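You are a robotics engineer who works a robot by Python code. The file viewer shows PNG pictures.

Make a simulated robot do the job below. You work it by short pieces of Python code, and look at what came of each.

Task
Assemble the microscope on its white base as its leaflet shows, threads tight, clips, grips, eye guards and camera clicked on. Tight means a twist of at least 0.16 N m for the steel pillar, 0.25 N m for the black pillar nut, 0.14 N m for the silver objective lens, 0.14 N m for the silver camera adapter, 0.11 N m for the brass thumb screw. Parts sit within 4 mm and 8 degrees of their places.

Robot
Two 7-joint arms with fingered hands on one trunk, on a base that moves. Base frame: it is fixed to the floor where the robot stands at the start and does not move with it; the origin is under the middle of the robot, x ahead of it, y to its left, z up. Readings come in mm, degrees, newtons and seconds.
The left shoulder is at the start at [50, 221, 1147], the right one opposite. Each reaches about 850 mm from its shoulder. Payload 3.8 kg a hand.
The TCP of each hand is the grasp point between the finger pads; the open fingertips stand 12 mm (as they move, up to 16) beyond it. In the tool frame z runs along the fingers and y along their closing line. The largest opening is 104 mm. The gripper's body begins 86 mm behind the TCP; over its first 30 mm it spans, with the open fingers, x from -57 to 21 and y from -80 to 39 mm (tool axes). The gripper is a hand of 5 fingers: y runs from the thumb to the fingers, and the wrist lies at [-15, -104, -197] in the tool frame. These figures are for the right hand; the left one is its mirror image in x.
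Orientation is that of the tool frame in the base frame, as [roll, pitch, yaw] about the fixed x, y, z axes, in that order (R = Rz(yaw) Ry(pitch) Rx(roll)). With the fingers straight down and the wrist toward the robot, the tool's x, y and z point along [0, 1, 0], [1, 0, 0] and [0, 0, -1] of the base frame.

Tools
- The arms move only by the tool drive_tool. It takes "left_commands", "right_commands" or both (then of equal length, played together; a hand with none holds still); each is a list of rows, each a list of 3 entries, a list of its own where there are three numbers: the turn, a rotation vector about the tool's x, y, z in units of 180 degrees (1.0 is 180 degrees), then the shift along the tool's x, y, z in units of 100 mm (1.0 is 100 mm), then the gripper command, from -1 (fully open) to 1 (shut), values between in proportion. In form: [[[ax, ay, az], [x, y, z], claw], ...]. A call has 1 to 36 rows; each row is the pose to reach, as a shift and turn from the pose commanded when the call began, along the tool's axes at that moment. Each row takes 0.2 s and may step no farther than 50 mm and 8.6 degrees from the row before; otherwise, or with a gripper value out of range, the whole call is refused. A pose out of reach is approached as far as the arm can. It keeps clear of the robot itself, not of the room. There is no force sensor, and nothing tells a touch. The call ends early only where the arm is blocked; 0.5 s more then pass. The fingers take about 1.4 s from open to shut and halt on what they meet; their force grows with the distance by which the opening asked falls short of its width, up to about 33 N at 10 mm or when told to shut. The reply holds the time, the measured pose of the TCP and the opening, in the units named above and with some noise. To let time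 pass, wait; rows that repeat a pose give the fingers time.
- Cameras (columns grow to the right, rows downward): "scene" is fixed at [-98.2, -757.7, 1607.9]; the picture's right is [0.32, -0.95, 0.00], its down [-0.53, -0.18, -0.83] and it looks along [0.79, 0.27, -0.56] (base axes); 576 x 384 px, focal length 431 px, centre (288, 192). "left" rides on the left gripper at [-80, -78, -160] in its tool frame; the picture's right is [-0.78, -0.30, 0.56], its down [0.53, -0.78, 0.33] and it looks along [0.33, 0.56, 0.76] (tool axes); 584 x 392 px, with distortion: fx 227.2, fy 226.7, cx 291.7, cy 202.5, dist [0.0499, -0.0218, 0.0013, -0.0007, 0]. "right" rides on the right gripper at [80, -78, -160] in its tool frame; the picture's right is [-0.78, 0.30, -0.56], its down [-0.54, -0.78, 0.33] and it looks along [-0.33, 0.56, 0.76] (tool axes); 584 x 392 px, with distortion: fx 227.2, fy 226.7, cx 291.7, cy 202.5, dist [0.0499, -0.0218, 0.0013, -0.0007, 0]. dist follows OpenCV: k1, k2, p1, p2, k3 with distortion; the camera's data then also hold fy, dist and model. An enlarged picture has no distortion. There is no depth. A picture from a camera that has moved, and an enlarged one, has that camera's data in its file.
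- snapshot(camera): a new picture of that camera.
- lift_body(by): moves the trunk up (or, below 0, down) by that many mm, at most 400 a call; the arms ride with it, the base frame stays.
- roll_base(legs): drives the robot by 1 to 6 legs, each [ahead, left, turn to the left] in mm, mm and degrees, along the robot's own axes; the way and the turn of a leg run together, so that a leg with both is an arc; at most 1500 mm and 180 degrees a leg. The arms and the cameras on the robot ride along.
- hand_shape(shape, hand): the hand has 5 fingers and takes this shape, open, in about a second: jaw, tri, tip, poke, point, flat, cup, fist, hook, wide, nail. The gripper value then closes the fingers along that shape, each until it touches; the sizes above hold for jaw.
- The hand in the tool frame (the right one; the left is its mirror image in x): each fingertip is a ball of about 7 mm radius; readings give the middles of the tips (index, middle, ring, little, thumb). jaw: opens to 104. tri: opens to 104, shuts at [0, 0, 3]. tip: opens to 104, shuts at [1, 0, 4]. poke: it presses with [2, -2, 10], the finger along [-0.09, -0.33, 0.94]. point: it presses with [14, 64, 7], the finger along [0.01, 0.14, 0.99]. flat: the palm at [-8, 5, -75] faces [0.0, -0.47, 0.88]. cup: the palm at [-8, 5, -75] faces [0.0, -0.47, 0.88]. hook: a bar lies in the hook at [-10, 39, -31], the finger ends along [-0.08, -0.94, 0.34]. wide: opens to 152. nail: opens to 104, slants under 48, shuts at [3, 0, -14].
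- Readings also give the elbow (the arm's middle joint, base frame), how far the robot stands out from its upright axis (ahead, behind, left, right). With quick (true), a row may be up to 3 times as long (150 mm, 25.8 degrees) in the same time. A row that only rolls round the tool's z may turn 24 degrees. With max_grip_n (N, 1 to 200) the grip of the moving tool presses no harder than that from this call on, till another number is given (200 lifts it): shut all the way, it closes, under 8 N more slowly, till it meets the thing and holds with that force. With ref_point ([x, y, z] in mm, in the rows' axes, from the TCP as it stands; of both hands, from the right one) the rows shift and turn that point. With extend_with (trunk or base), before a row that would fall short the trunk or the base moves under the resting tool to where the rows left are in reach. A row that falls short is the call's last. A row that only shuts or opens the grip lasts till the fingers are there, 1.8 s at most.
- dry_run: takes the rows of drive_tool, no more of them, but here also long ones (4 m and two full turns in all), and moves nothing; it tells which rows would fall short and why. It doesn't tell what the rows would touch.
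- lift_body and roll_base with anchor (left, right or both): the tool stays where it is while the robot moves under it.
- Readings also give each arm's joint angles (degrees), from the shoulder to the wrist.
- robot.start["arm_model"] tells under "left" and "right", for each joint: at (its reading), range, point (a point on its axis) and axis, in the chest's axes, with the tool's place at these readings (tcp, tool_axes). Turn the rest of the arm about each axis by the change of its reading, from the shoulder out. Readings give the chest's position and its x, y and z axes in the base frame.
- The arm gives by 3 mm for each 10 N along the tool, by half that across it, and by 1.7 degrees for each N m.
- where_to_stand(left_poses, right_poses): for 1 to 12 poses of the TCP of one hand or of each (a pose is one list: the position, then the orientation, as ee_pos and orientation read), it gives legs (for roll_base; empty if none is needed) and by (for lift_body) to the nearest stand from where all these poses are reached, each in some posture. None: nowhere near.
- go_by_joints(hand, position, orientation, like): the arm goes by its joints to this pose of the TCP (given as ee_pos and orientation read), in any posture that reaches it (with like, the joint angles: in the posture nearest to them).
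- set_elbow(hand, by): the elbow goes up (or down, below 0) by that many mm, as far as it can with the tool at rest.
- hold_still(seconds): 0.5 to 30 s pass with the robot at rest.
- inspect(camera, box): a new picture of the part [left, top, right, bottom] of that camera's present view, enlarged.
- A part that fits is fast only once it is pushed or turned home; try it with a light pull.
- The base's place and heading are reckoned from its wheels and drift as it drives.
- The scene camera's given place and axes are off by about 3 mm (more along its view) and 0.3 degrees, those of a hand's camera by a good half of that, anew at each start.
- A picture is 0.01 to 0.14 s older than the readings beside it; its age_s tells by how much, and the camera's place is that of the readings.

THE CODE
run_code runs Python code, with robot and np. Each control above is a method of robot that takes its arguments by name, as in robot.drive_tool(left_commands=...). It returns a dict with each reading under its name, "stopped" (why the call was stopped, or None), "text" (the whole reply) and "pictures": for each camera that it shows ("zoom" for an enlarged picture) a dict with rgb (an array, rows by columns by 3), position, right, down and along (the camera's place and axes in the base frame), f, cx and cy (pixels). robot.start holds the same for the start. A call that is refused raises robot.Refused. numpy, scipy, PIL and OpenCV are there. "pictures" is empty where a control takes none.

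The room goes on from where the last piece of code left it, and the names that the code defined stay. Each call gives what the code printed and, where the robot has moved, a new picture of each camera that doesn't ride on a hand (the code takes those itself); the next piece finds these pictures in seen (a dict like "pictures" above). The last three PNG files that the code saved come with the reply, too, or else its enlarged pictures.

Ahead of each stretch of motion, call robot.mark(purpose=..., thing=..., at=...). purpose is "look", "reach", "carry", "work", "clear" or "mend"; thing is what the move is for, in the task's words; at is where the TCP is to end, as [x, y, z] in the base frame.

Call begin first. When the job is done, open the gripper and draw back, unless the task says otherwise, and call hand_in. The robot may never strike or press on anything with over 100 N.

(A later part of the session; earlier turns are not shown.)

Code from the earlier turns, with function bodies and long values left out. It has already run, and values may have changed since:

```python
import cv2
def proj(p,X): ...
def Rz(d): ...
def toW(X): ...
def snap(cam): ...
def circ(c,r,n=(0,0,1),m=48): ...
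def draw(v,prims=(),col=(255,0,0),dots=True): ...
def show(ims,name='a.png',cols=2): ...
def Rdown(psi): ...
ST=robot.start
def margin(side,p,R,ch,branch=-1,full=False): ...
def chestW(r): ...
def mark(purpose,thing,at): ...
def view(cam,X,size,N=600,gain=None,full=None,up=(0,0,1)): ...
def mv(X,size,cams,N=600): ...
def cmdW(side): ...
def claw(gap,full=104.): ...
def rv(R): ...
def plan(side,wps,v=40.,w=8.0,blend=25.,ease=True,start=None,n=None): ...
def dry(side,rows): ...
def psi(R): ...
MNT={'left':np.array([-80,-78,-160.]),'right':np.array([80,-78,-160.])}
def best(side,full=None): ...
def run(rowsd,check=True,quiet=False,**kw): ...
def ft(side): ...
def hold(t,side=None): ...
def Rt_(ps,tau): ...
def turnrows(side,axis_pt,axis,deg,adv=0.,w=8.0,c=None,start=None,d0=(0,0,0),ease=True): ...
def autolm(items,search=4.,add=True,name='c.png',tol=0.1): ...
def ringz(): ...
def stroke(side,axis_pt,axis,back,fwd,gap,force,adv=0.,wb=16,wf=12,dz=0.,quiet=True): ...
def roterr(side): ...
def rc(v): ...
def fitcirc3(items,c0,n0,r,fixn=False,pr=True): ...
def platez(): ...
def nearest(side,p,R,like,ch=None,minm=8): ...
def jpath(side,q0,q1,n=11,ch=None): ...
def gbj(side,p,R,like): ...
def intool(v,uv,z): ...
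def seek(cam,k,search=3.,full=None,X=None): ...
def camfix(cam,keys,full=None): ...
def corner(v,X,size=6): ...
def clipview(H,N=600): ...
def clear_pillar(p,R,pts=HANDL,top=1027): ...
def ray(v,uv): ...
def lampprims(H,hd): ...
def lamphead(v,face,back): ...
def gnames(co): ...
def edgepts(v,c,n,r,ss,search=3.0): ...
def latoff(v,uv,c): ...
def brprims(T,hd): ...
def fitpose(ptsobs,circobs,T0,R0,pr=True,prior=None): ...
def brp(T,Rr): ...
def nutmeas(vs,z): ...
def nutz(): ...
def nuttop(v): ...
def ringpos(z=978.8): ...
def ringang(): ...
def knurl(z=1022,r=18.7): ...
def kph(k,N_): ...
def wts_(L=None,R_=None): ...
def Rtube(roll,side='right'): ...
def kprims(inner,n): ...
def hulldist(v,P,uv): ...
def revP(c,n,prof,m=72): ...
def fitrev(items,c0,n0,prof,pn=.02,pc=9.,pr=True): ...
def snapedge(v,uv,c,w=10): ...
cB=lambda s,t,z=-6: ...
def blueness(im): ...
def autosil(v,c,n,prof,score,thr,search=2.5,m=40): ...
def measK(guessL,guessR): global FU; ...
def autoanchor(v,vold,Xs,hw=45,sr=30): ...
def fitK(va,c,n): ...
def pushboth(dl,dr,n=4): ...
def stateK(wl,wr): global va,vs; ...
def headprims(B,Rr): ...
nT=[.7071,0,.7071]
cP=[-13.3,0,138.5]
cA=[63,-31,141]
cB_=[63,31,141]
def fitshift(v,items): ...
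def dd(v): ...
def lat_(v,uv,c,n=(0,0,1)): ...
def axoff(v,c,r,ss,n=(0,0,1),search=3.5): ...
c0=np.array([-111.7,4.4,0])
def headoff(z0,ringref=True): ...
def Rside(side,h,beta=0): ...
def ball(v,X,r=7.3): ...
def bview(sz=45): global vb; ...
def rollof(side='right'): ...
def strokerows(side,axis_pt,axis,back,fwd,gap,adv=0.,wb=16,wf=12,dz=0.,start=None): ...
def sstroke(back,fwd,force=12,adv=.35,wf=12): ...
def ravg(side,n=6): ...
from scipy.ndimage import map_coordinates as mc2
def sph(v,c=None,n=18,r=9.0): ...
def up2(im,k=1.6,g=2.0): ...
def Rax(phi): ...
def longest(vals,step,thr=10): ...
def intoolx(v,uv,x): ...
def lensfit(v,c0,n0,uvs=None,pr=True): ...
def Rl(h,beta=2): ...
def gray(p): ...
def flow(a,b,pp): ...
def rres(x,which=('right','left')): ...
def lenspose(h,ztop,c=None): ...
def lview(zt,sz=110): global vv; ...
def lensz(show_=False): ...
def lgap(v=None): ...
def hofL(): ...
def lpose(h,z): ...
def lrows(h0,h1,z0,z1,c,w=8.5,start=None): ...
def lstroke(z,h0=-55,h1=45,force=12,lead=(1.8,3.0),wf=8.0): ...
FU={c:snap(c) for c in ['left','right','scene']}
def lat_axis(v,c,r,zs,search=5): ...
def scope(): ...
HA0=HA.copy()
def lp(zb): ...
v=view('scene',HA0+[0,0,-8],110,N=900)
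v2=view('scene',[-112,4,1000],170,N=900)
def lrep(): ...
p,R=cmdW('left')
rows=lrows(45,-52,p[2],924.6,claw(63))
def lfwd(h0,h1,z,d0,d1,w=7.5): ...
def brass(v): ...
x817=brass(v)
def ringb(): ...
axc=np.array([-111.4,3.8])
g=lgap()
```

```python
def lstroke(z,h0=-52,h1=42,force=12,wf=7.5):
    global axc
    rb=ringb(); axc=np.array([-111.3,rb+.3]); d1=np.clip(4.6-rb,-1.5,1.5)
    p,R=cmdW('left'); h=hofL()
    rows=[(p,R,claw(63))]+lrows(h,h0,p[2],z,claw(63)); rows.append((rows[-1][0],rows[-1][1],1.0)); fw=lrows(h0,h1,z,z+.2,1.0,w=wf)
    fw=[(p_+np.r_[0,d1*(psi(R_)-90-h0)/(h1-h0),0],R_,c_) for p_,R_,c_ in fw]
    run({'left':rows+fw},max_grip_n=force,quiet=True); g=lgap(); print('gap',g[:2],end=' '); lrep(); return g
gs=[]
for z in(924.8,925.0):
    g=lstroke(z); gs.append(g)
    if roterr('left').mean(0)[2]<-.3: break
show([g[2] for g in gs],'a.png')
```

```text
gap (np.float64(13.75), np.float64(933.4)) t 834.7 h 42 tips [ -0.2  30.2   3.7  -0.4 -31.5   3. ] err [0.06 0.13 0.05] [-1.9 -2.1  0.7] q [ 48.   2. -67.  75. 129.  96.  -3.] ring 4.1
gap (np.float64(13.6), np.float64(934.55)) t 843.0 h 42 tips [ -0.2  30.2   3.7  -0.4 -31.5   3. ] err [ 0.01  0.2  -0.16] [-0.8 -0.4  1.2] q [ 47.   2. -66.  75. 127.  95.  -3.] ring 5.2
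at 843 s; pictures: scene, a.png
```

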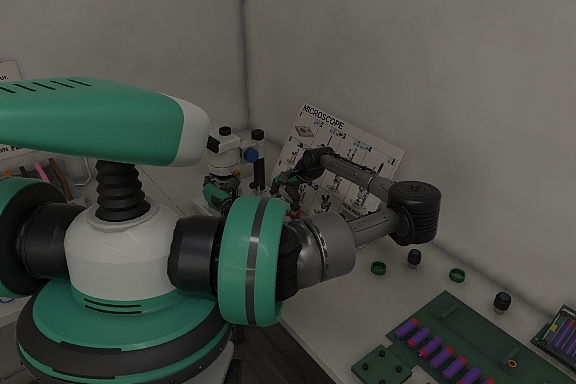

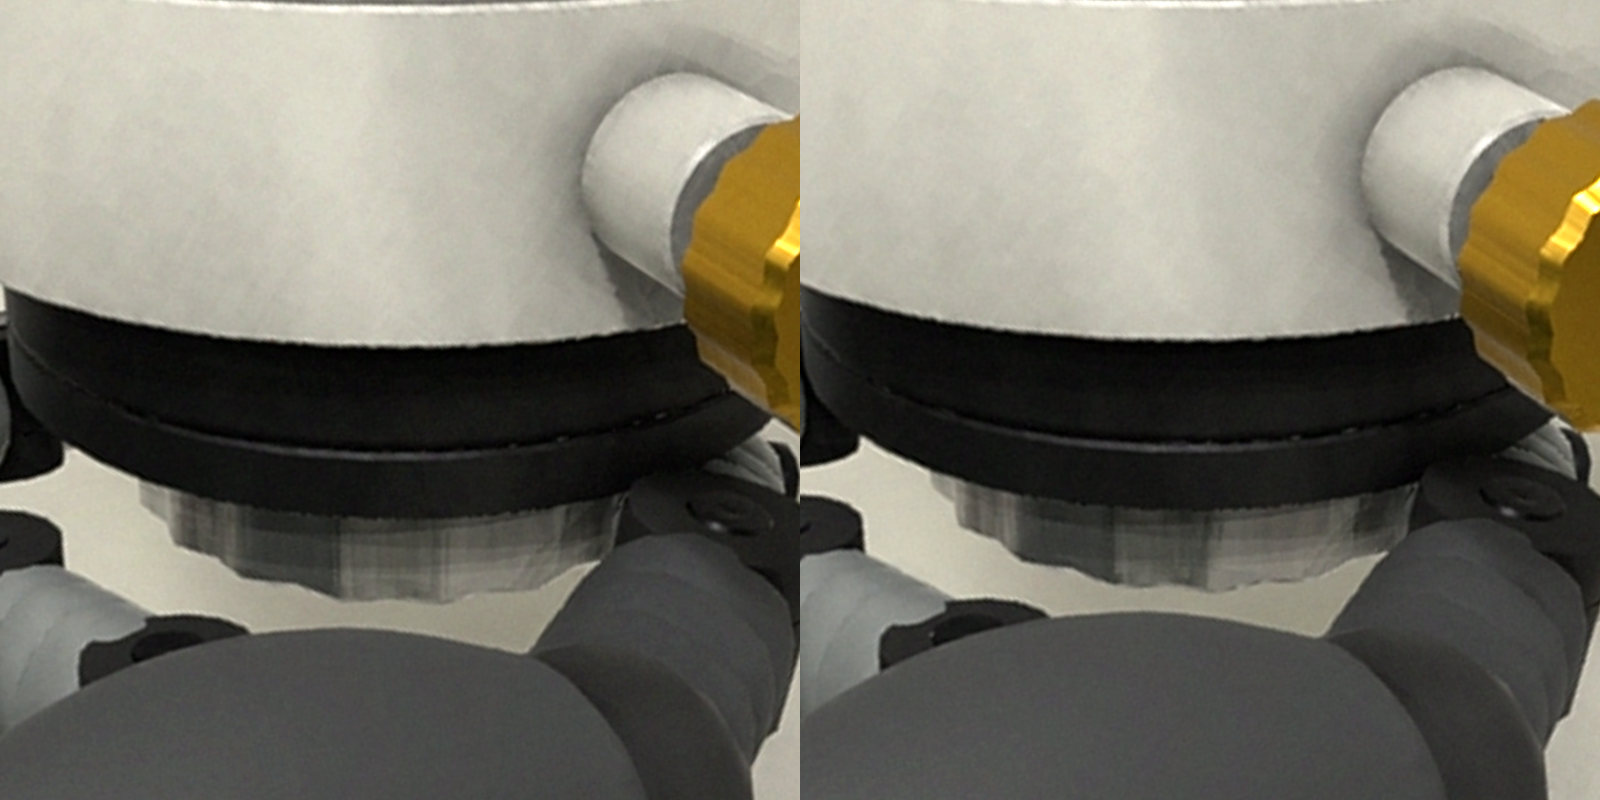

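```python
def lback(z,h0=-52,force=12):
    global axc
    rb=ringb(); axc=np.array([-111.3,rb+.2]); p,R=cmdW('left'); h=hofL()
    rows=[(p,R,claw(63))]+lrows(h,h0,p[2],z,claw(63)); rows.append((rows[-1][0],rows[-1][1],1.0)); run({'left':rows},max_grip_n=force,quiet=True); lrep()
lback(925.2)
gs=[]
for h0_,h1_ in[(-52,-5),(-5,42)]:
    lfwd(h0_,h1_,925.2,0,0); g=lgap(); gs.append(g); print(g[:2])
    if roterr('left').mean(0)[2]<-.35: break
show([g[2] for g in gs],'a.png')
```

```text
t 848.4 h -52 tips [ -0.3  32.2   3.9  -0.4 -31.5   3. ] err [-0.04 -0.06  0.24] [-0.6 -1.4  0.4] q [ 42.  20. -29.  68. 118. -43.   3.] ring 4.8
t 850.6 h -5 tips [ -0.5  31.3   4.2  -0.4 -31.5   3. ] err [ 0.17 -0.03 -0.05] [-0.5 -1.9 -0.1] q [ 52.  36. -74.  99. 138.  47.   7.] ring 4.0
(np.float64(13.55), np.float64(933.45))
t 852.6 h 42 tips [ -0.2  29.1   3.5  -0.4 -31.5   3. ] err [ 0.2  -0.08  0.  ] [0.3 0.3 0.6] q [ 50.   3. -70.  75. 131.  97.  -1.] ring 5.1
(np.float64(13.3), np.float64(935.3))
at 853 s; pictures: scene, a.png
```

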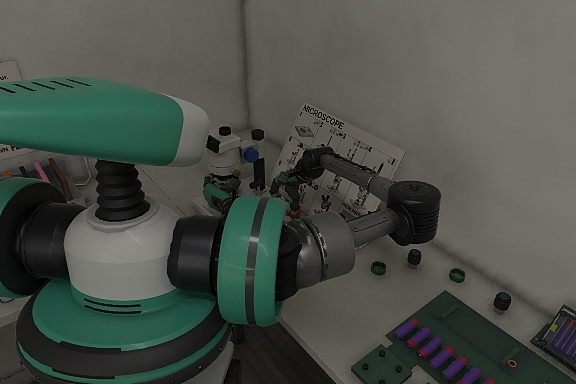

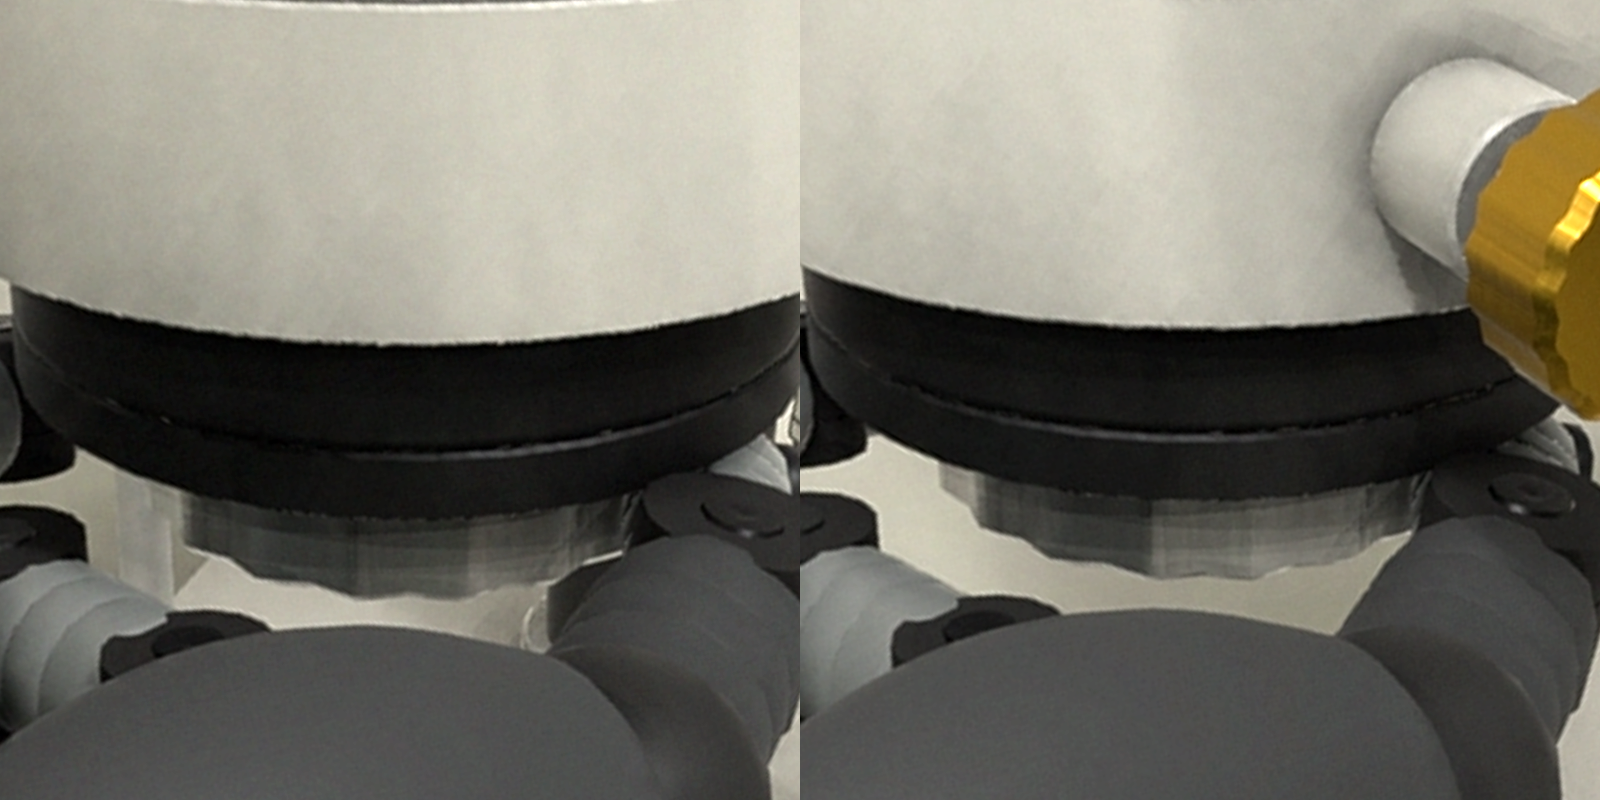

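```python
gs=[]; done=False
for z in(925.3,925.4):
    lback(z)
    for h0_,h1_ in[(-52,-5),(-5,42)]:
        lfwd(h0_,h1_,z,0,0); g=lgap(); gs.append(g); print(g[:2])
        if roterr('left').mean(0)[2]<-.3: done=True; break
    if done: break
show([g[2] for g in gs[-2:]]+[draw(view('scene',[-112,4,1000],170,N=800),headprims(c0+[0,0,934.5],Rz(180.1)))],'a.png')
```

```text
t 858.4 h -52 tips [ -0.1  31.    4.5  -0.4 -31.5   3. ] err [ 0.14 -0.19  0.24] [-0.4 -0.5  0.5] q [  84.   36. -109.   68.   44.   36.  127.] ring 4.9
t 860.9 h -5 tips [  0.4  28.8   3.9   0.7 -34.5   3.2] err [ 0.14  0.35 -0.09] [ 1.  -1.4  0.6] q [ 11. -15.  -8.  99.  11. -17.  64.] ring 1.5
(np.float64(12.95), np.float64(933.3))
t 864.6 h 42 tips [ -0.8  29.1   3.4   1.7 -34.2   3.3] err [ 0.05 -0.41 -0.17] [-1.3 -1.1  0.2] q [ 39.  -3. -54.  75. -65. -88. 173.] ring 2.2
(np.float64(12.1), np.float64(937.85))
t 869.5 h -52 tips [  0.1  32.6   3.5  -0.2 -33.1   2.4] err [0.04 0.15 0.14] [-1.5  0.6  0.8] q [ 60.  35. -67.  69. -11.  31. 158.] ring 2.0
t 871.6 h -5 tips [  0.5  29.6   4.   -0.2 -33.1   2.4] err [-0.02 -0.14 -0.25] [-1.2 -1.  -0. ] q [ 19.  11. -29.  99. -36. -23. 139.] ring 0.2
(np.float64(18.45), np.float64(933.9))
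t 873.6 h 42 tips [ -0.3  30.8   3.8  -0.2 -33.1   2.4] err [ 0.07 -0.23 -0.36] [-2.  -1.2  0.4] q [ 29. -12. -40.  76. -82. -76. 169.] ring 0.6
(np.float64(11.25), np.float64(937.55))
at 874 s; pictures: scene, a.png
```

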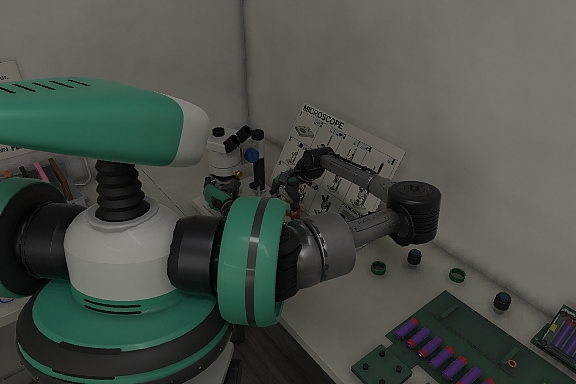

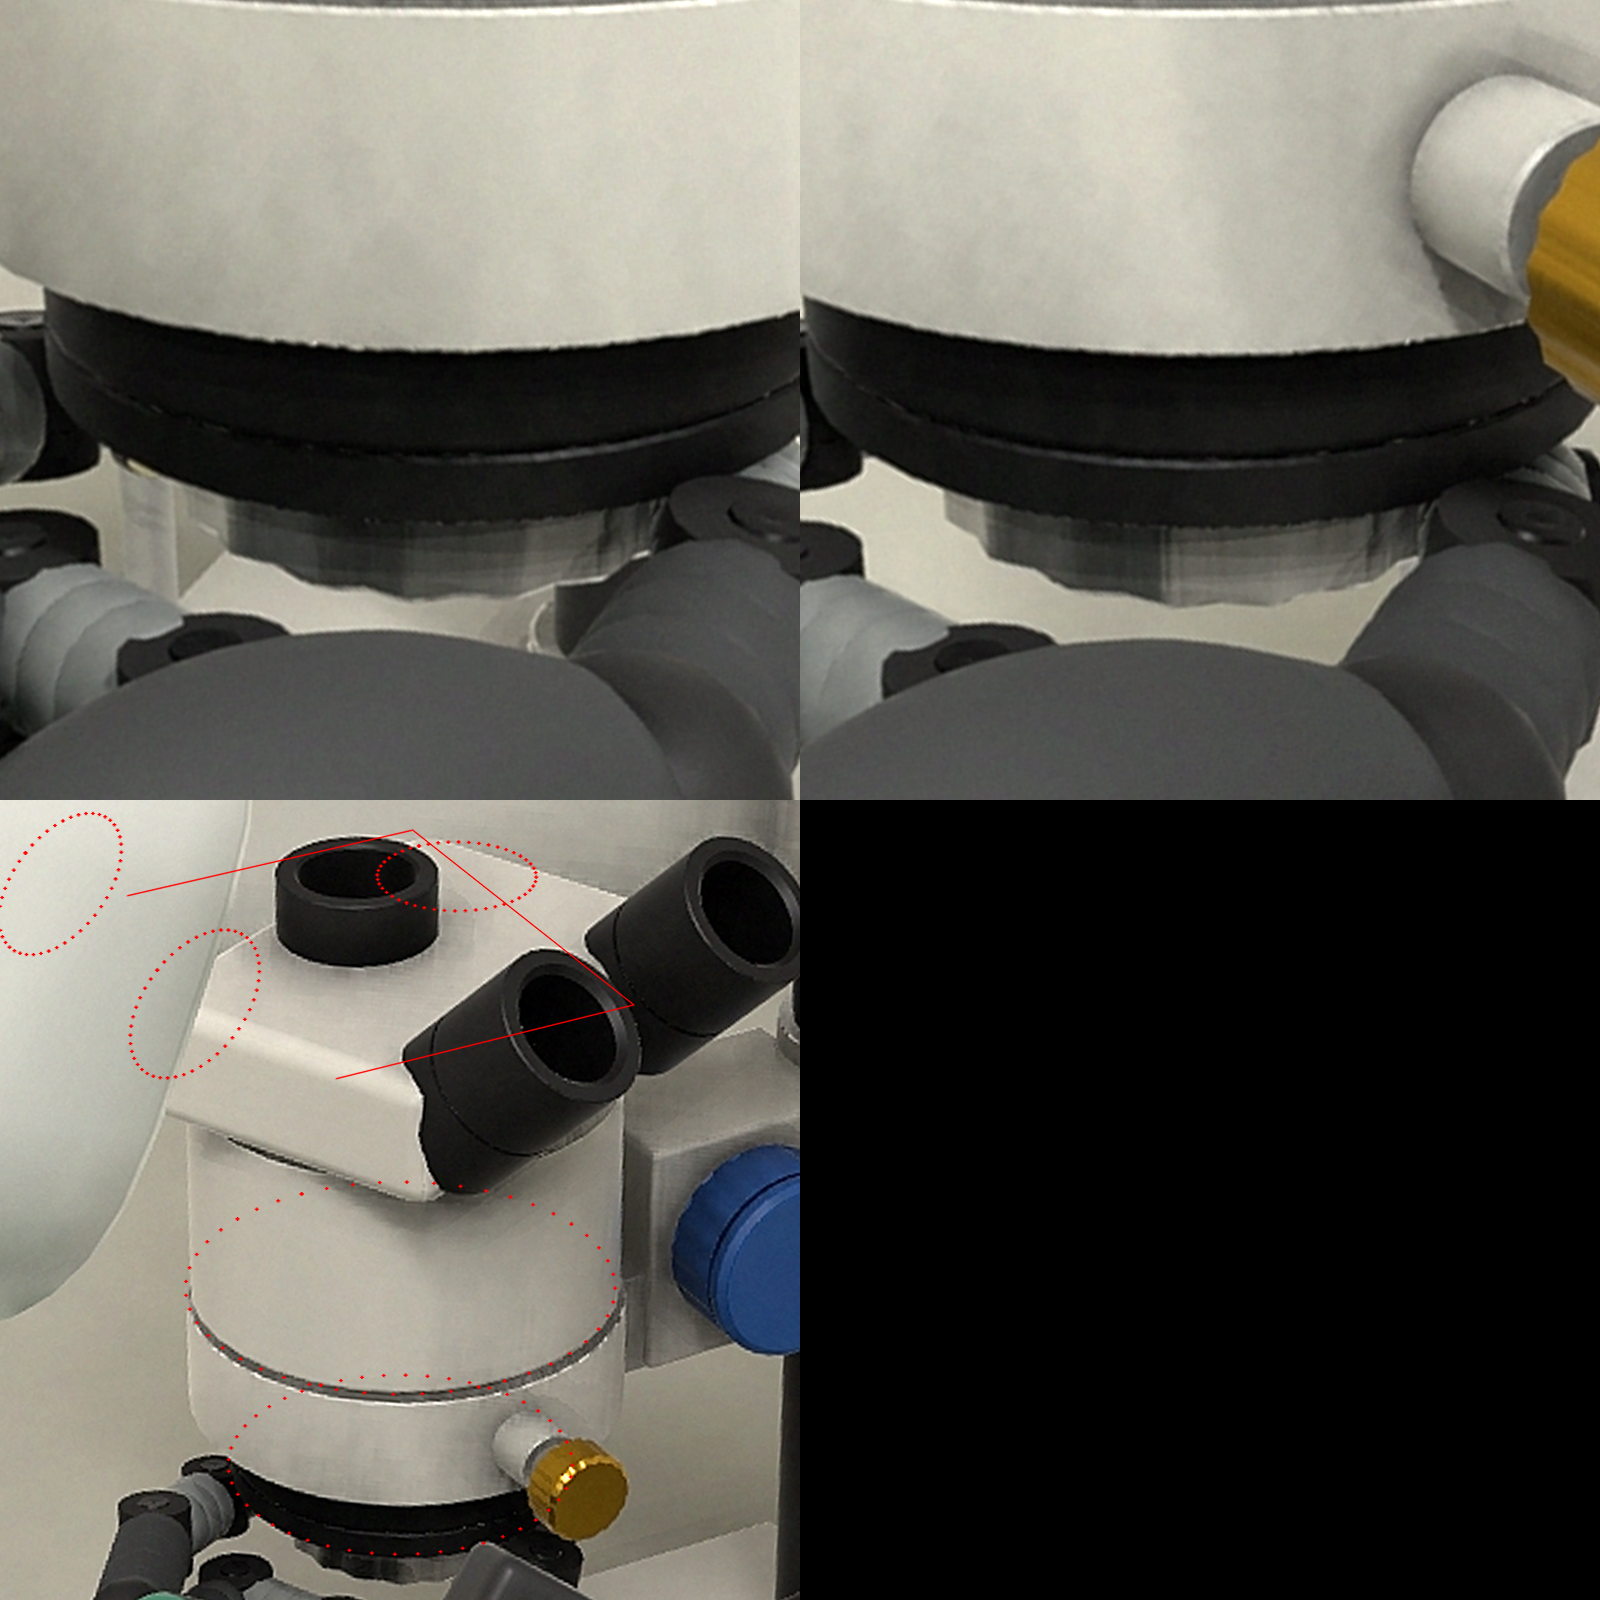

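```python
FU.update({c:snap(c) for c in ['left','right','scene']})
vh=mv([-100,0,1050],190,['scene','left','right'],N=900)
Hb=np.array([-111.7,0.6,935.0])
show([draw(v,headprims(Hb,Rz(305))) for v in vh[:2]],'a.png'); show([draw(vh[2],headprims(Hb,Rz(305)))],'b.png')
ch2=chestW(ST); print(toW(ST['left_elbow']))
for t in(-10,0,10): print(t,[(ps,int(margin('right',Hb+Rz(ps+180)@[5,0,122],Rt_(ps,t),ch2))) for ps in range(-15,141,10)])
```

```text
[-520.95 -227.09  893.  ]
-10 [(-15, 18), (-5, 22), (5, 24), (15, 27), (25, 28), (35, 32), (45, 36), (55, 39), (65, 41), (75, 40), (85, 38), (95, 34), (105, 33), (115, 31), (125, -99), (135, -99)]
0 [(-15, 9), (-5, 15), (5, 21), (15, 24), (25, 26), (35, 28), (45, 30), (55, 31), (65, 34), (75, 36), (85, 37), (95, 36), (105, 33), (115, 33), (125, 32), (135, 28)]
10 [(-15, -99), (-5, -99), (5, 11), (15, 17), (25, 22), (35, 26), (45, 28), (55, 30), (65, 31), (75, 32), (85, 35), (95, 37), (105, 37), (115, 36), (125, 33), (135, 32)]
at 874 s; pictures: a.png, b.png
```

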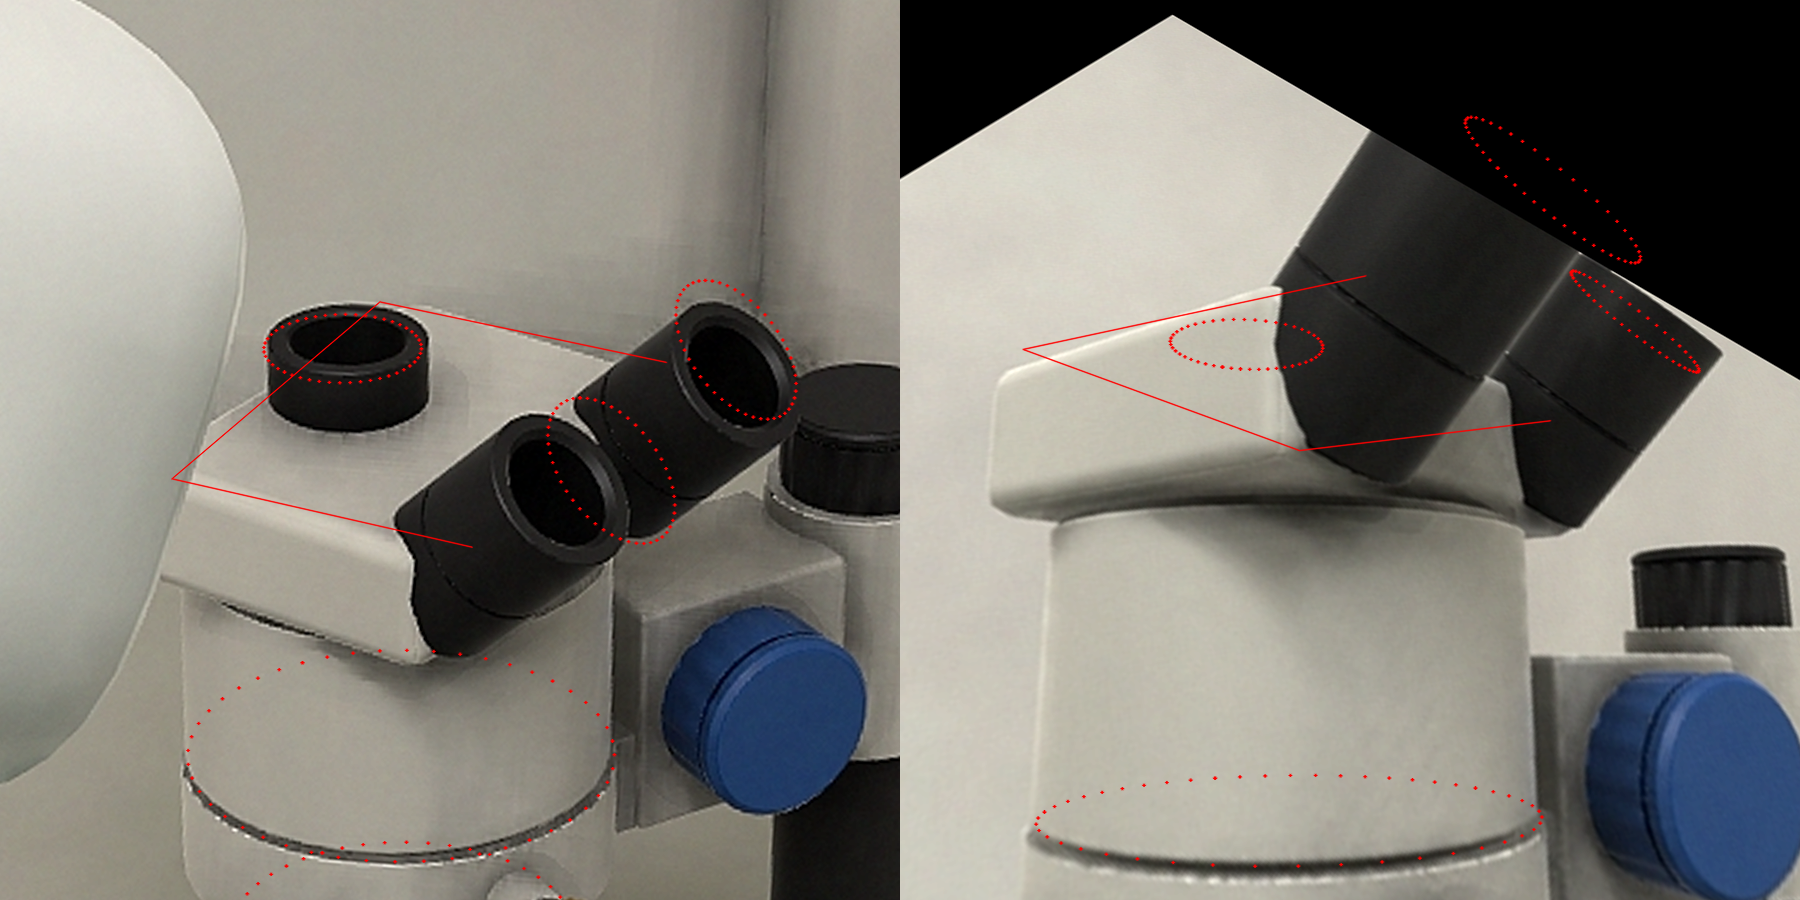

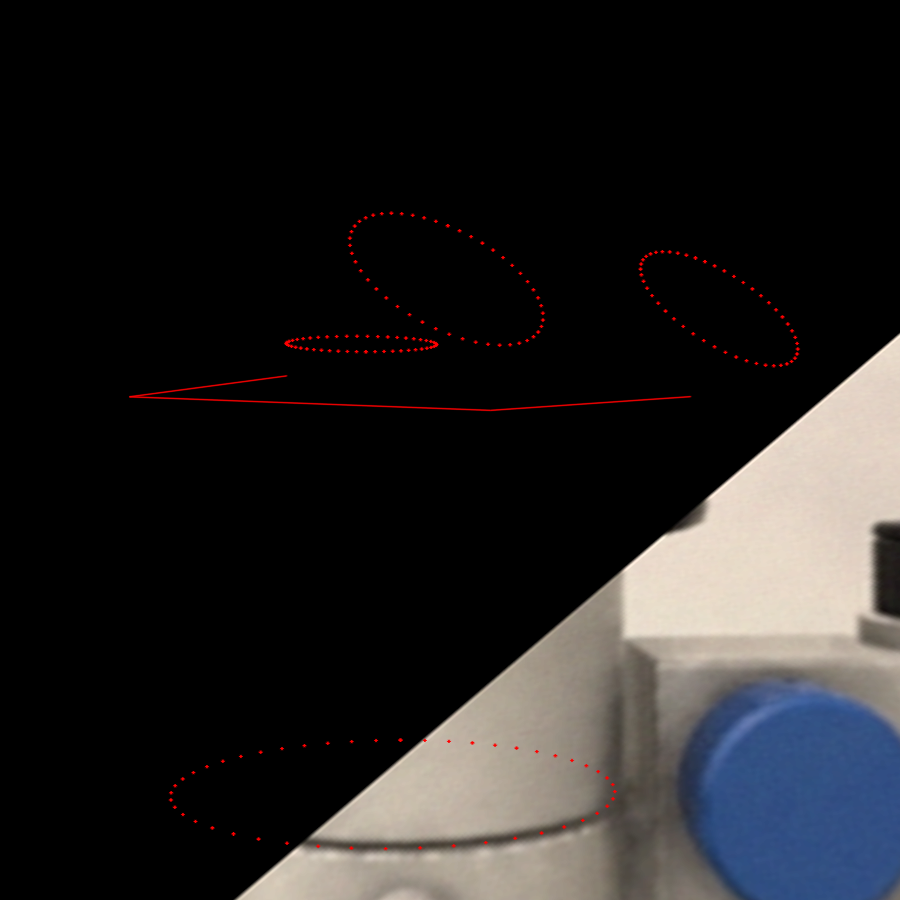

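```python
co=[(vh[0],u,cP,12.2,[0,0,1]) for u in[(290,341),(409,341),(350,317),(350,365)]]+[(vh[0],u,cA,11.8,nT) for u in[(510,472),(607,512),(540,440),(578,546)]]+[(vh[0],u,cB_,11.8,nT) for u in[(687,352),(781,395),(715,322),(755,425)]]
Th,Rh2=fitpose([],co,Hb,Rz(296),prior=[.5,1,1,.001,.001,1]); hH2=np.degrees(np.arctan2(Rh2[1,0],Rh2[0,0]))%360
show([draw(vh[0],headprims(Th,Rh2))],'a.png')
pg=Hb+Rz(hH2)@[5.5,0,122.3]; Rg=Rdown(hH2-180); print(pg,hH2)
pr,Rr_=cmdW('right')
rowsR=plan('right',[([-35,-185,1060],Rdown(105),claw(70)),([-80,-80,1118],Rg,claw(84)),(pg+[0,0,58],Rg,claw(84)),(pg+[0,0,40],Rg,claw(84))],v=[35,35,25,12],w=8,blend=25)
print(len(rowsR),dry('right',rowsR).split('\n')[0])
ex=rowsR+plan('right',[(pg,Rg,None)],v=12,start=rowsR[-1]); ex+=turnrows('right',Hb,[0,0,-1],hH2-180,w=8,start=ex[-1]); print(len(ex),dry('right',ex).split('\n')[0])
pl,Rl_=cmdW('left'); print('left cam',pl+Rl_@MNT['left'])
for p,R,c in ex[::2]: print(p.round(),round(psi(R)),'cam',(p+R@MNT['right']).round(),'th',(p+R@[0,-50,3]).round())
```

```text
T [-111.65    0.55  935.21] u [ 0.42 -0.91 -0.  ] n [-0. -0.  1.] hd -65.4 res [-0.3 -0.4 -0.2  0.7 -0.1 -0.1  1.6 -1.5 -0.2 -0.3 -0.5  0.3  0.1 -0.1  0.2  0.1 -0.  -0. ]
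[-109.41   -4.4  1057.3 ] 294.5847668895043
15 every row is in reach
36 every row is in reach
left cam [-179.73 -162.73 1011.04]
[ -30. -185.  897.] 96 cam [-102. -271. 1057.] th [ -25. -235.  894.]
[ -32. -185.  963.] 99 cam [ -98. -275. 1123.] th [ -24. -235.  960.]
[ -34. -185. 1033.] 103 cam [ -94. -280. 1193.] th [ -22. -234. 1030.]
[ -50. -150. 1079.] 108 cam [-102. -249. 1239.] th [ -34. -198. 1076.]
[ -74.  -93. 1110.] 113 cam [-117. -197. 1270.] th [ -54. -139. 1107.]
[ -94.  -45. 1117.] 115 cam [-134. -149. 1277.] th [ -73.  -90. 1114.]
[-109.   -7. 1111.] 115 cam [-149. -111. 1271.] th [ -88.  -52. 1108.]
[-109.   -4. 1097.] 115 cam [-150. -109. 1257.] th [ -89.  -50. 1094.]
[-109.   -4. 1083.] 115 cam [-150. -109. 1243.] th [ -89.  -50. 1080.]
[-109.   -4. 1061.] 115 cam [-150. -109. 1221.] th [ -89.  -50. 1058.]
[-110.   -5. 1057.] 112 cam [-155. -107. 1217.] th [ -91.  -51. 1054.]
[-111.   -5. 1057.] 97 cam [-181.  -92. 1217.] th [-105.  -55. 1054.]
[-113.   -5. 1057.] 81 cam [-204.  -69. 1217.] th [-120.  -54. 1054.]
[-114.   -4. 1057.] 65 cam [-219.  -42. 1217.] th [-135.  -50. 1054.]
[-115.   -4. 1057.] 49 cam [-227.  -11. 1217.] th [-148.  -42. 1054.]
[-116.   -2. 1057.] 34 cam [-226.   21. 1217.] th [-158.  -30. 1054.]
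[-117.   -1. 1057.] 18 cam [-216.   51. 1217.] th [-165.  -16. 1054.]
[-117.    0. 1057.] 3 cam [-199.   77. 1217.] th [-167.   -2. 1054.]
at 874 s; pictures: scene, a.png
```

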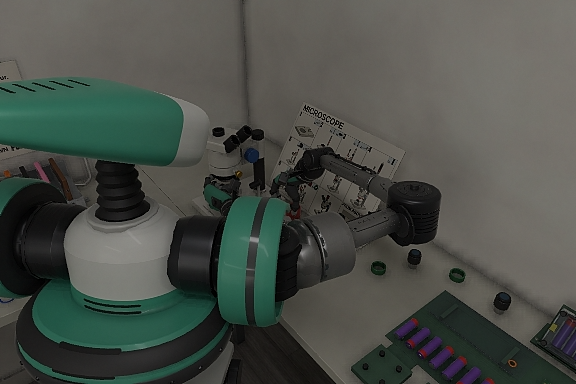

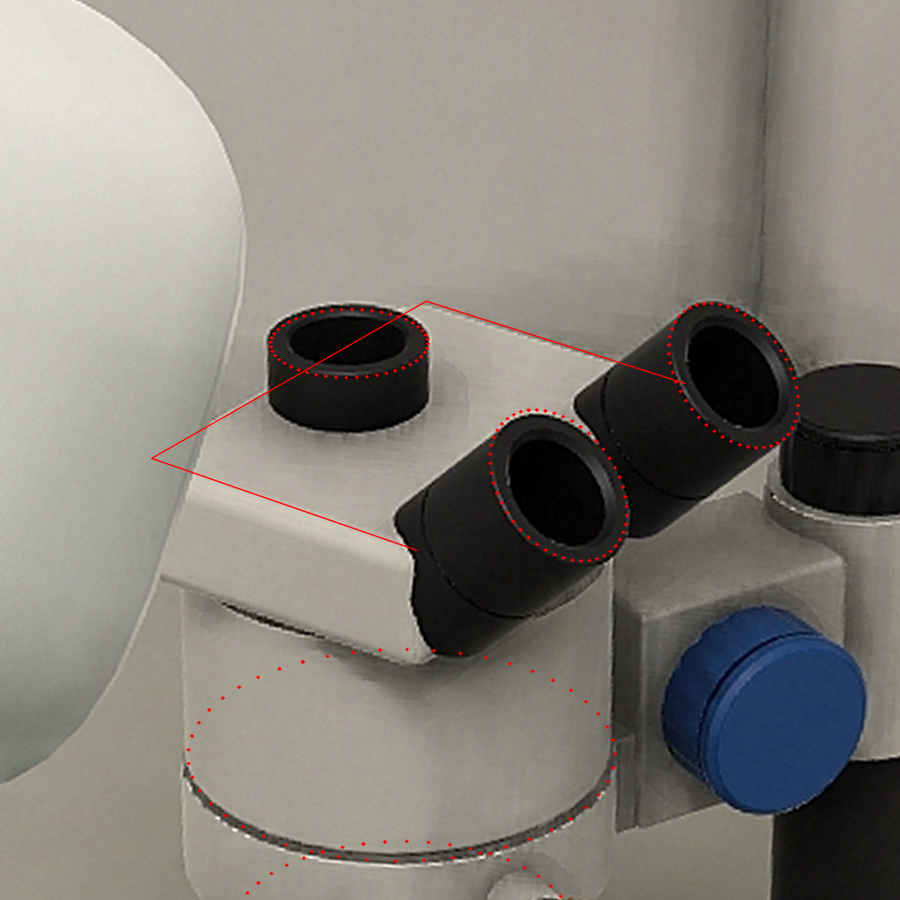

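```python
mark('mend','head',pg)
rowsR=plan('right',[([-35,-185,1090],Rdown(105),claw(70)),([-80,-80,1122],Rg,claw(84)),(pg+[0,0,58],Rg,claw(84)),(pg+[0,0,38],Rg,claw(84))],v=[35,35,25,12],w=8,blend=25)
run({'right':rowsR})
FU.update({c:snap(c) for c in ['left','right','scene']})
vh=mv(Hb+Rz(hH2)@[15,0,135],170,['right','scene'],N=900)
p,R=best('right'); T=[p+R@np.array(x) for x in ST['right_fingertips']]
show([draw(v,headprims(Hb,Rz(hH2))+[ball(v,T[i]) for i in(0,1,4)]) for v in vh],'a.png'); print([ (Rz(hH2).T@(T[i]-Hb)).round(1) for i in(0,1,4)])
```

```text
right t=877.1 cmd [-109.41   -4.4  1095.3 ] psi 114.6 | read [-1.98  1.09  0.9 ] cam [-0.93  0.16  0.92] fk [-2.32  1.4   1.02] rot [-0.01 -0.2  -0.01] gap 82.1 q [110.8, 14.8, -85.2, 52.7, 114.0, -71.9, -31.7] [' [130.0, -20.0]']
[array([-44.7,  -9.9, 157.1]), array([-44.3,   6.9, 158.6]), array([ 54.4,  -0.7, 158.5])]
at 877 s; pictures: scene, a.png
```

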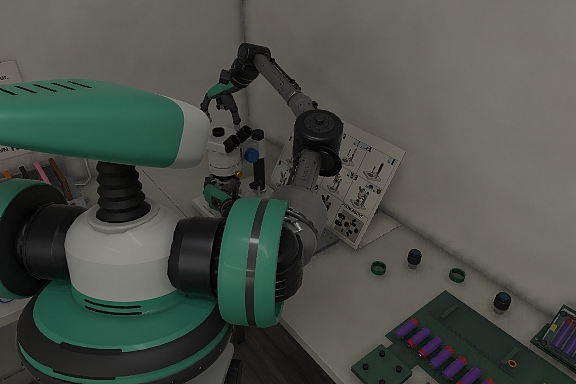

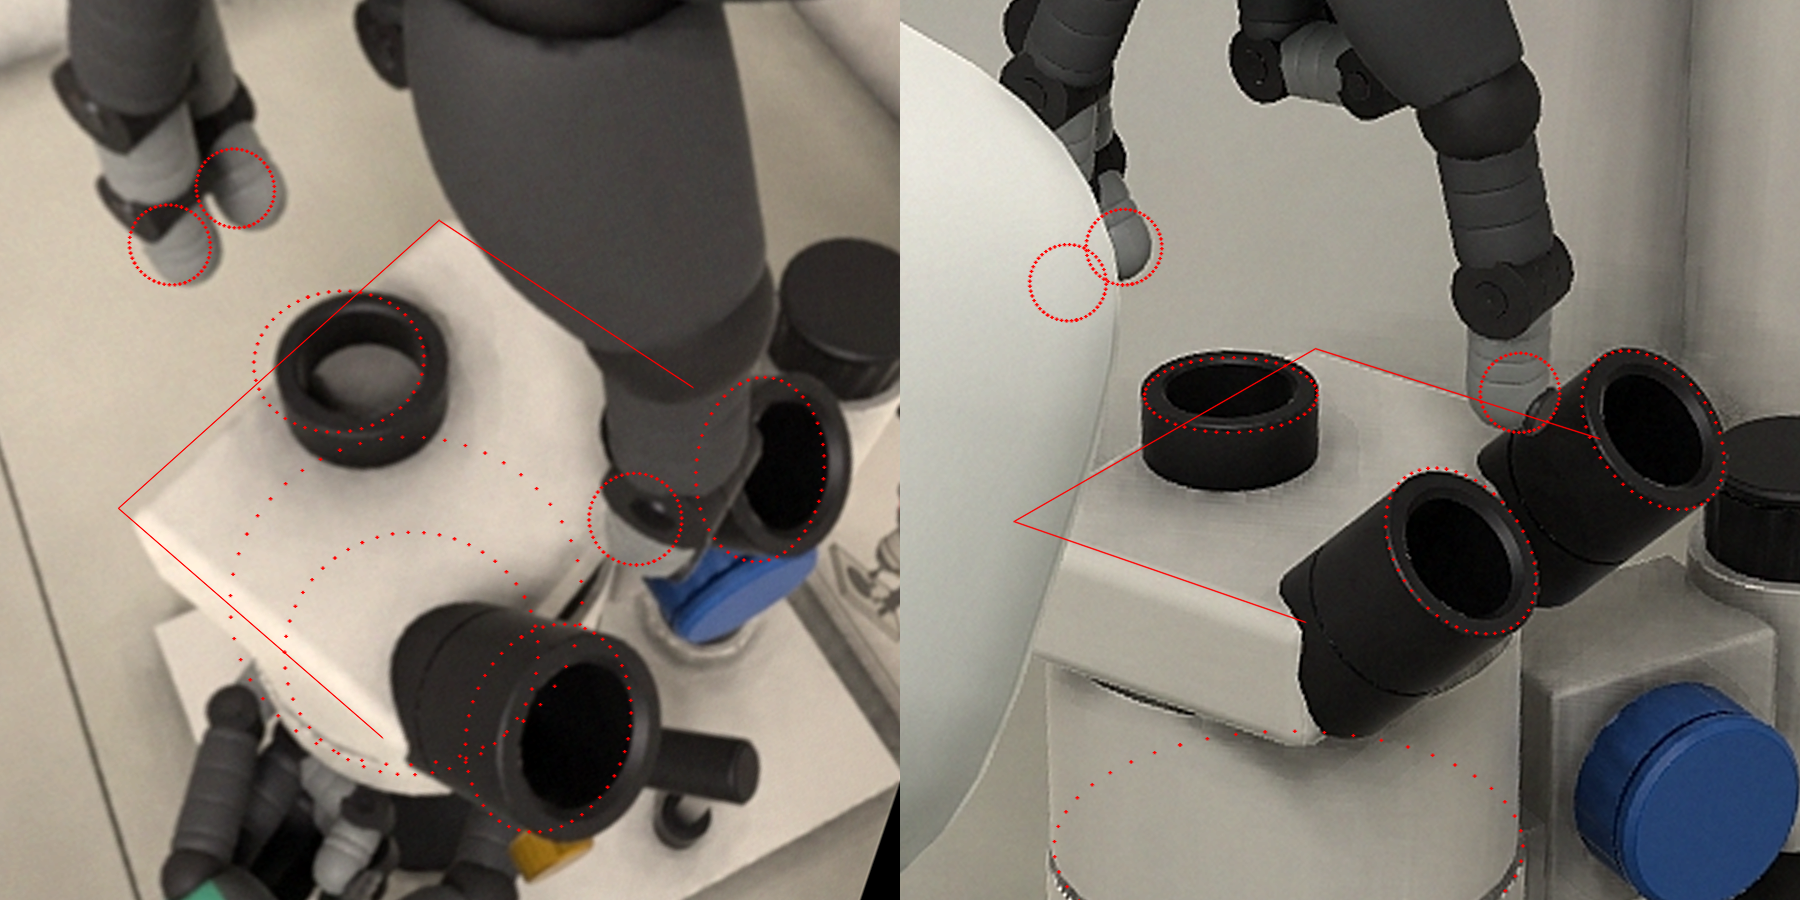

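```python
p0,R0_=cmdW('right'); d=np.array([2.5,-.7,0])
rows=plan('right',[(p0+d+[0,0,-7],None,None),(p0+d+[0,0,-39.5],None,claw(82))],v=12,blend=4)
run({'right':rows})
FU.update({c:snap(c) for c in ['right','scene']}); vh=mv(Hb+Rz(hH2)@[15,0,125],150,['right','scene'],N=800); show(vh,'a.png'); print(ft('right'))
```

```text
right t=878.4 cmd [-106.91   -5.1  1055.8 ] psi 114.6 | read [ 0.26  1.31 -0.1 ] cam [ 0.08  1.53 -0.55] fk [-0.08  2.45  0.62] rot [-0.07 -0.16  0.05] gap 80.3 q [106.8, 16.6, -85.5, 55.8, 111.8, -68.5, -32.1] [' [130.0, -20.0]']
[  9.6  47.8   3.3  -8.3  48.3   3.2 -26.3  -6.9 -54.9   0.1 -49.8   3. ]
at 878 s; pictures: scene, a.png
```

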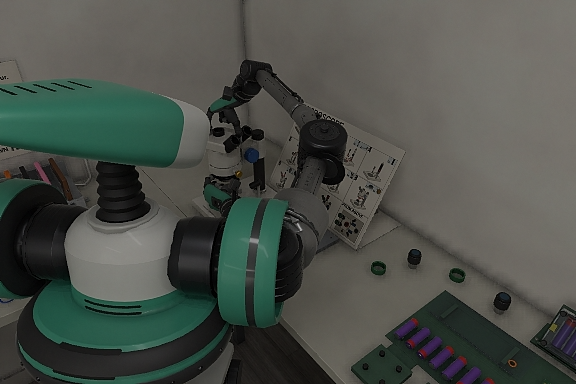

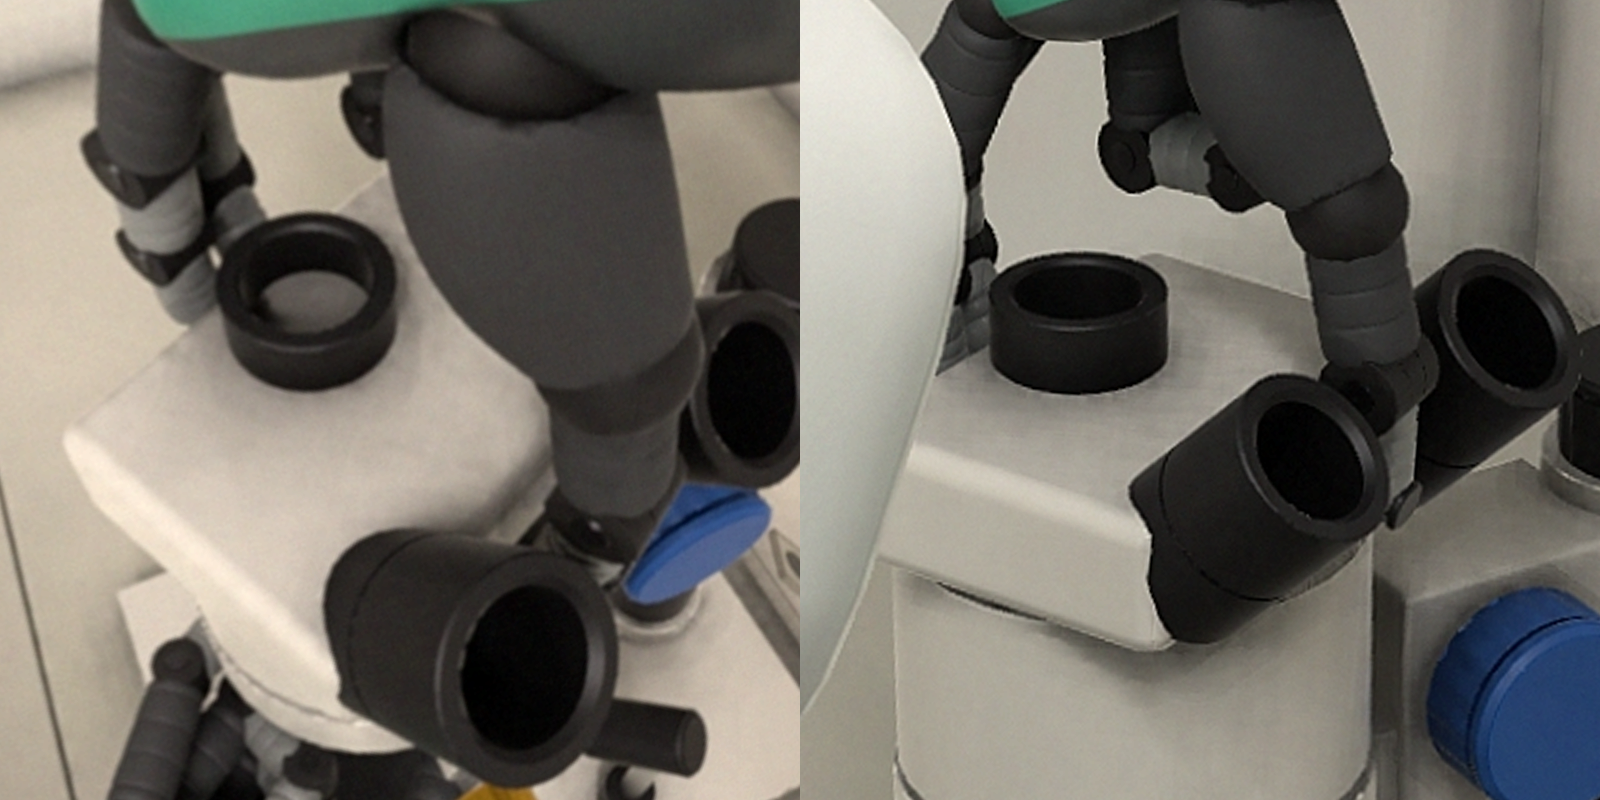

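```python
p0,R0_=cmdW('right'); run({'right':[(p0,R0_,1.0)]},max_grip_n=18,quiet=True); hold(.8); print(ft('right')[[0,1,3,4,9,10]])
HA=np.array([-111.7,.6,935.0]); pa,_=best('right'); axR=np.r_[HA[:2]+(cmdW('right')[0]-pa)[:2]+[1.2,-.5],0]
def headhd():
    v=view('scene',[-111.7,2,1050],190,N=900); g=cv2.GaussianBlur(v['rgb'].astype(float).mean(2),(0,0),1.2); rb=ringb(); B=np.array([-111.7,rb,935.2]); h0=psi(cmdW('right')[1])+180; out=[]
    for h in np.arange(h0-14,h0+14,.2):
        Rr=Rz(h); s=0
        for c in(cA,cB_):
            for r,sg in((10.3,-1),(13.6,1)):
                u=proj(v,circ(B+Rr@np.array(c),r,Rr@np.array(nT)))-.5; s+=sg*np.minimum(mc2(g,[u[:,1],u[:,0]],order=1,mode='nearest'),70).mean()
        out.append((s,h))
    return round(max(out)[1],1),rb,v
ims=[]
def both():
    h,rb,v=headhd(); print('psi',round(psi(cmdW('right')[1]),1),'head',h,'ring',rb,'errL',roterr('left').mean(0).round(2),'errR',roterr('right').mean(0).round(2),'tipsR',ft('right')[[0,3,9]],'tipsL',ft('left')[[0,1,2,9,10,11]],(best('left')[0]-cmdW('left')[0]).round(1))
    ims.append(view('left',HA+[0,0,-12],60,N=600))
both()
for k in range(2):
    run({'right':turnrows('right',axR,[0,0,-1],10,w=5,ease=False)},quiet=True); both()
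show(ims,'a.png',cols=3)
```

```text
[  9.7  42.9  -7.5  43.1  -0.4 -40.9]
psi 114.6 head 293.6 ring 0.6 errL [ 0.04 -0.14 -0.37] errR [-0.1  -0.18  0.04] tipsR [ 9.7 -7.5 -0.4] tipsL [ -0.3  30.8   3.8  -0.2 -33.1   2.4] [-2.  -1.3  0.2]
psi 104.6 head 290.8 ring 1.4 errL [ 0.03 -0.22 -0.45] errR [ 0.02 -0.13  0.69] tipsR [10.1 -7.2 -5.1] tipsL [ -0.3  30.8   3.8  -0.2 -33.1   2.4] [-0.4  0.2  1. ]
psi 94.6 head 279.0 ring 2.0 errL [ 0.   -0.13 -0.56] errR [ 0.1  -0.11  0.96] tipsR [ 9.  -8.  -1.3] tipsL [ -0.3  30.8   3.8   0.3 -32.6   2.8] [-2.7 -2.9  0.3]
at 882 s; pictures: scene, a.png
```

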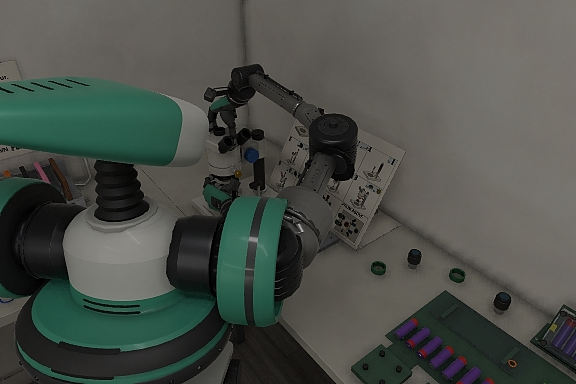

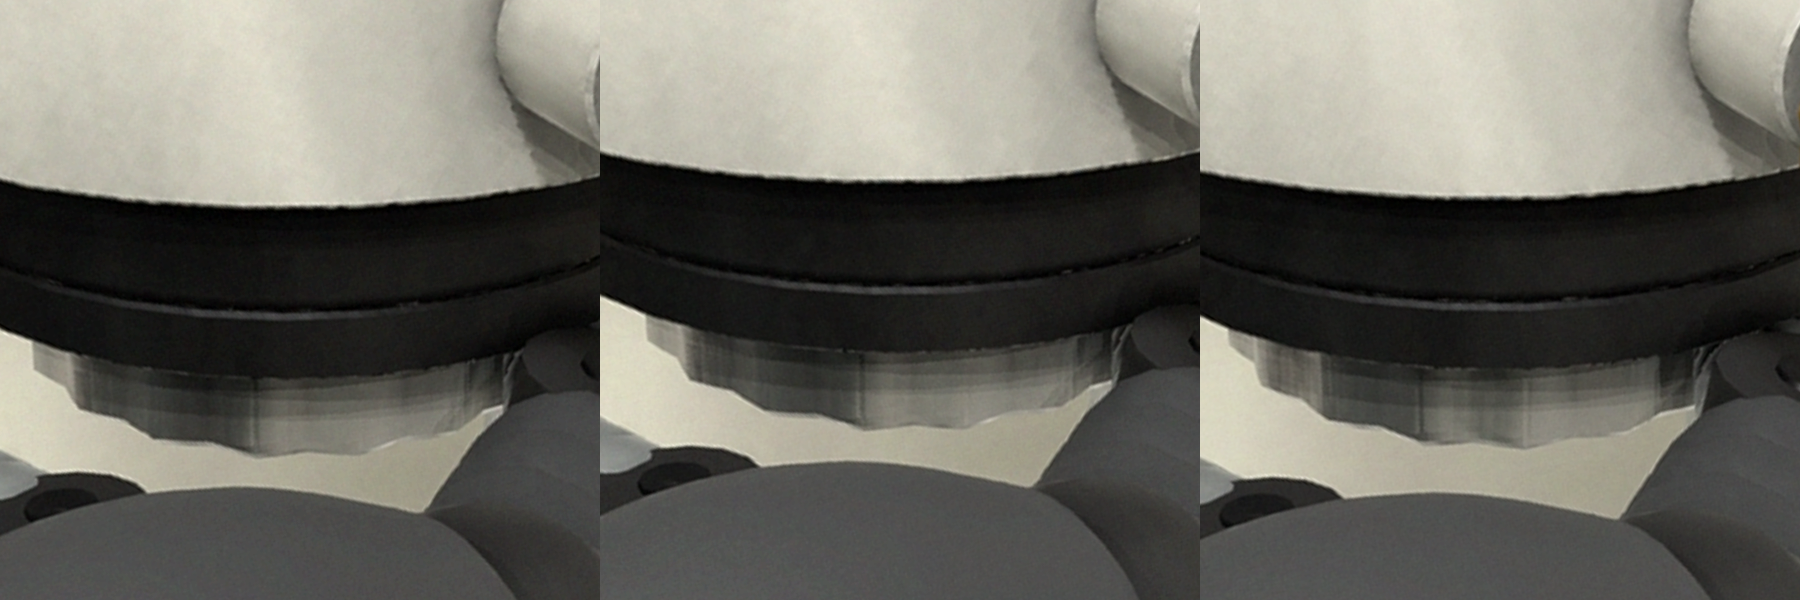

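```python
pl,Rl_=cmdW('left'); run({'left':[(pl,Rl_,claw(64))]},quiet=True); ims=[]; both()
axR[:2]+=[0,1.2]
run({'right':turnrows('right',axR,[0,0,-1],88,w=7,d0=(0,2.2,0))},quiet=True); both()
h,rb,v=headhd(); show([draw(v,headprims(np.array([-111.7,rb,935.2]),Rz(h))),view('right',[-125,4,1060],190,N=900)],'a.png')
```

```text
psi 94.6 head 271.8 ring 1.4 errL [ 0.03 -0.12 -0.02] errR [-0.14 -0.03  0.19] tipsR [ 7.5 -9.   3.7] tipsL [ -0.2  38.9   4.8   0.  -40.4   3.1] [-1.8 -1.5 -0.2]
psi 6.6 head 189.8 ring 3.9 errL [ 0.01 -0.1  -0.03] errR [ 0.13 -0.16  0.28] tipsR [ 8.8 -8.3  0.9] tipsL [ -0.2  38.9   4.8   0.  -40.4   3.1] [-1.6 -1.4 -0.4]
at 887 s; pictures: scene, a.png
```

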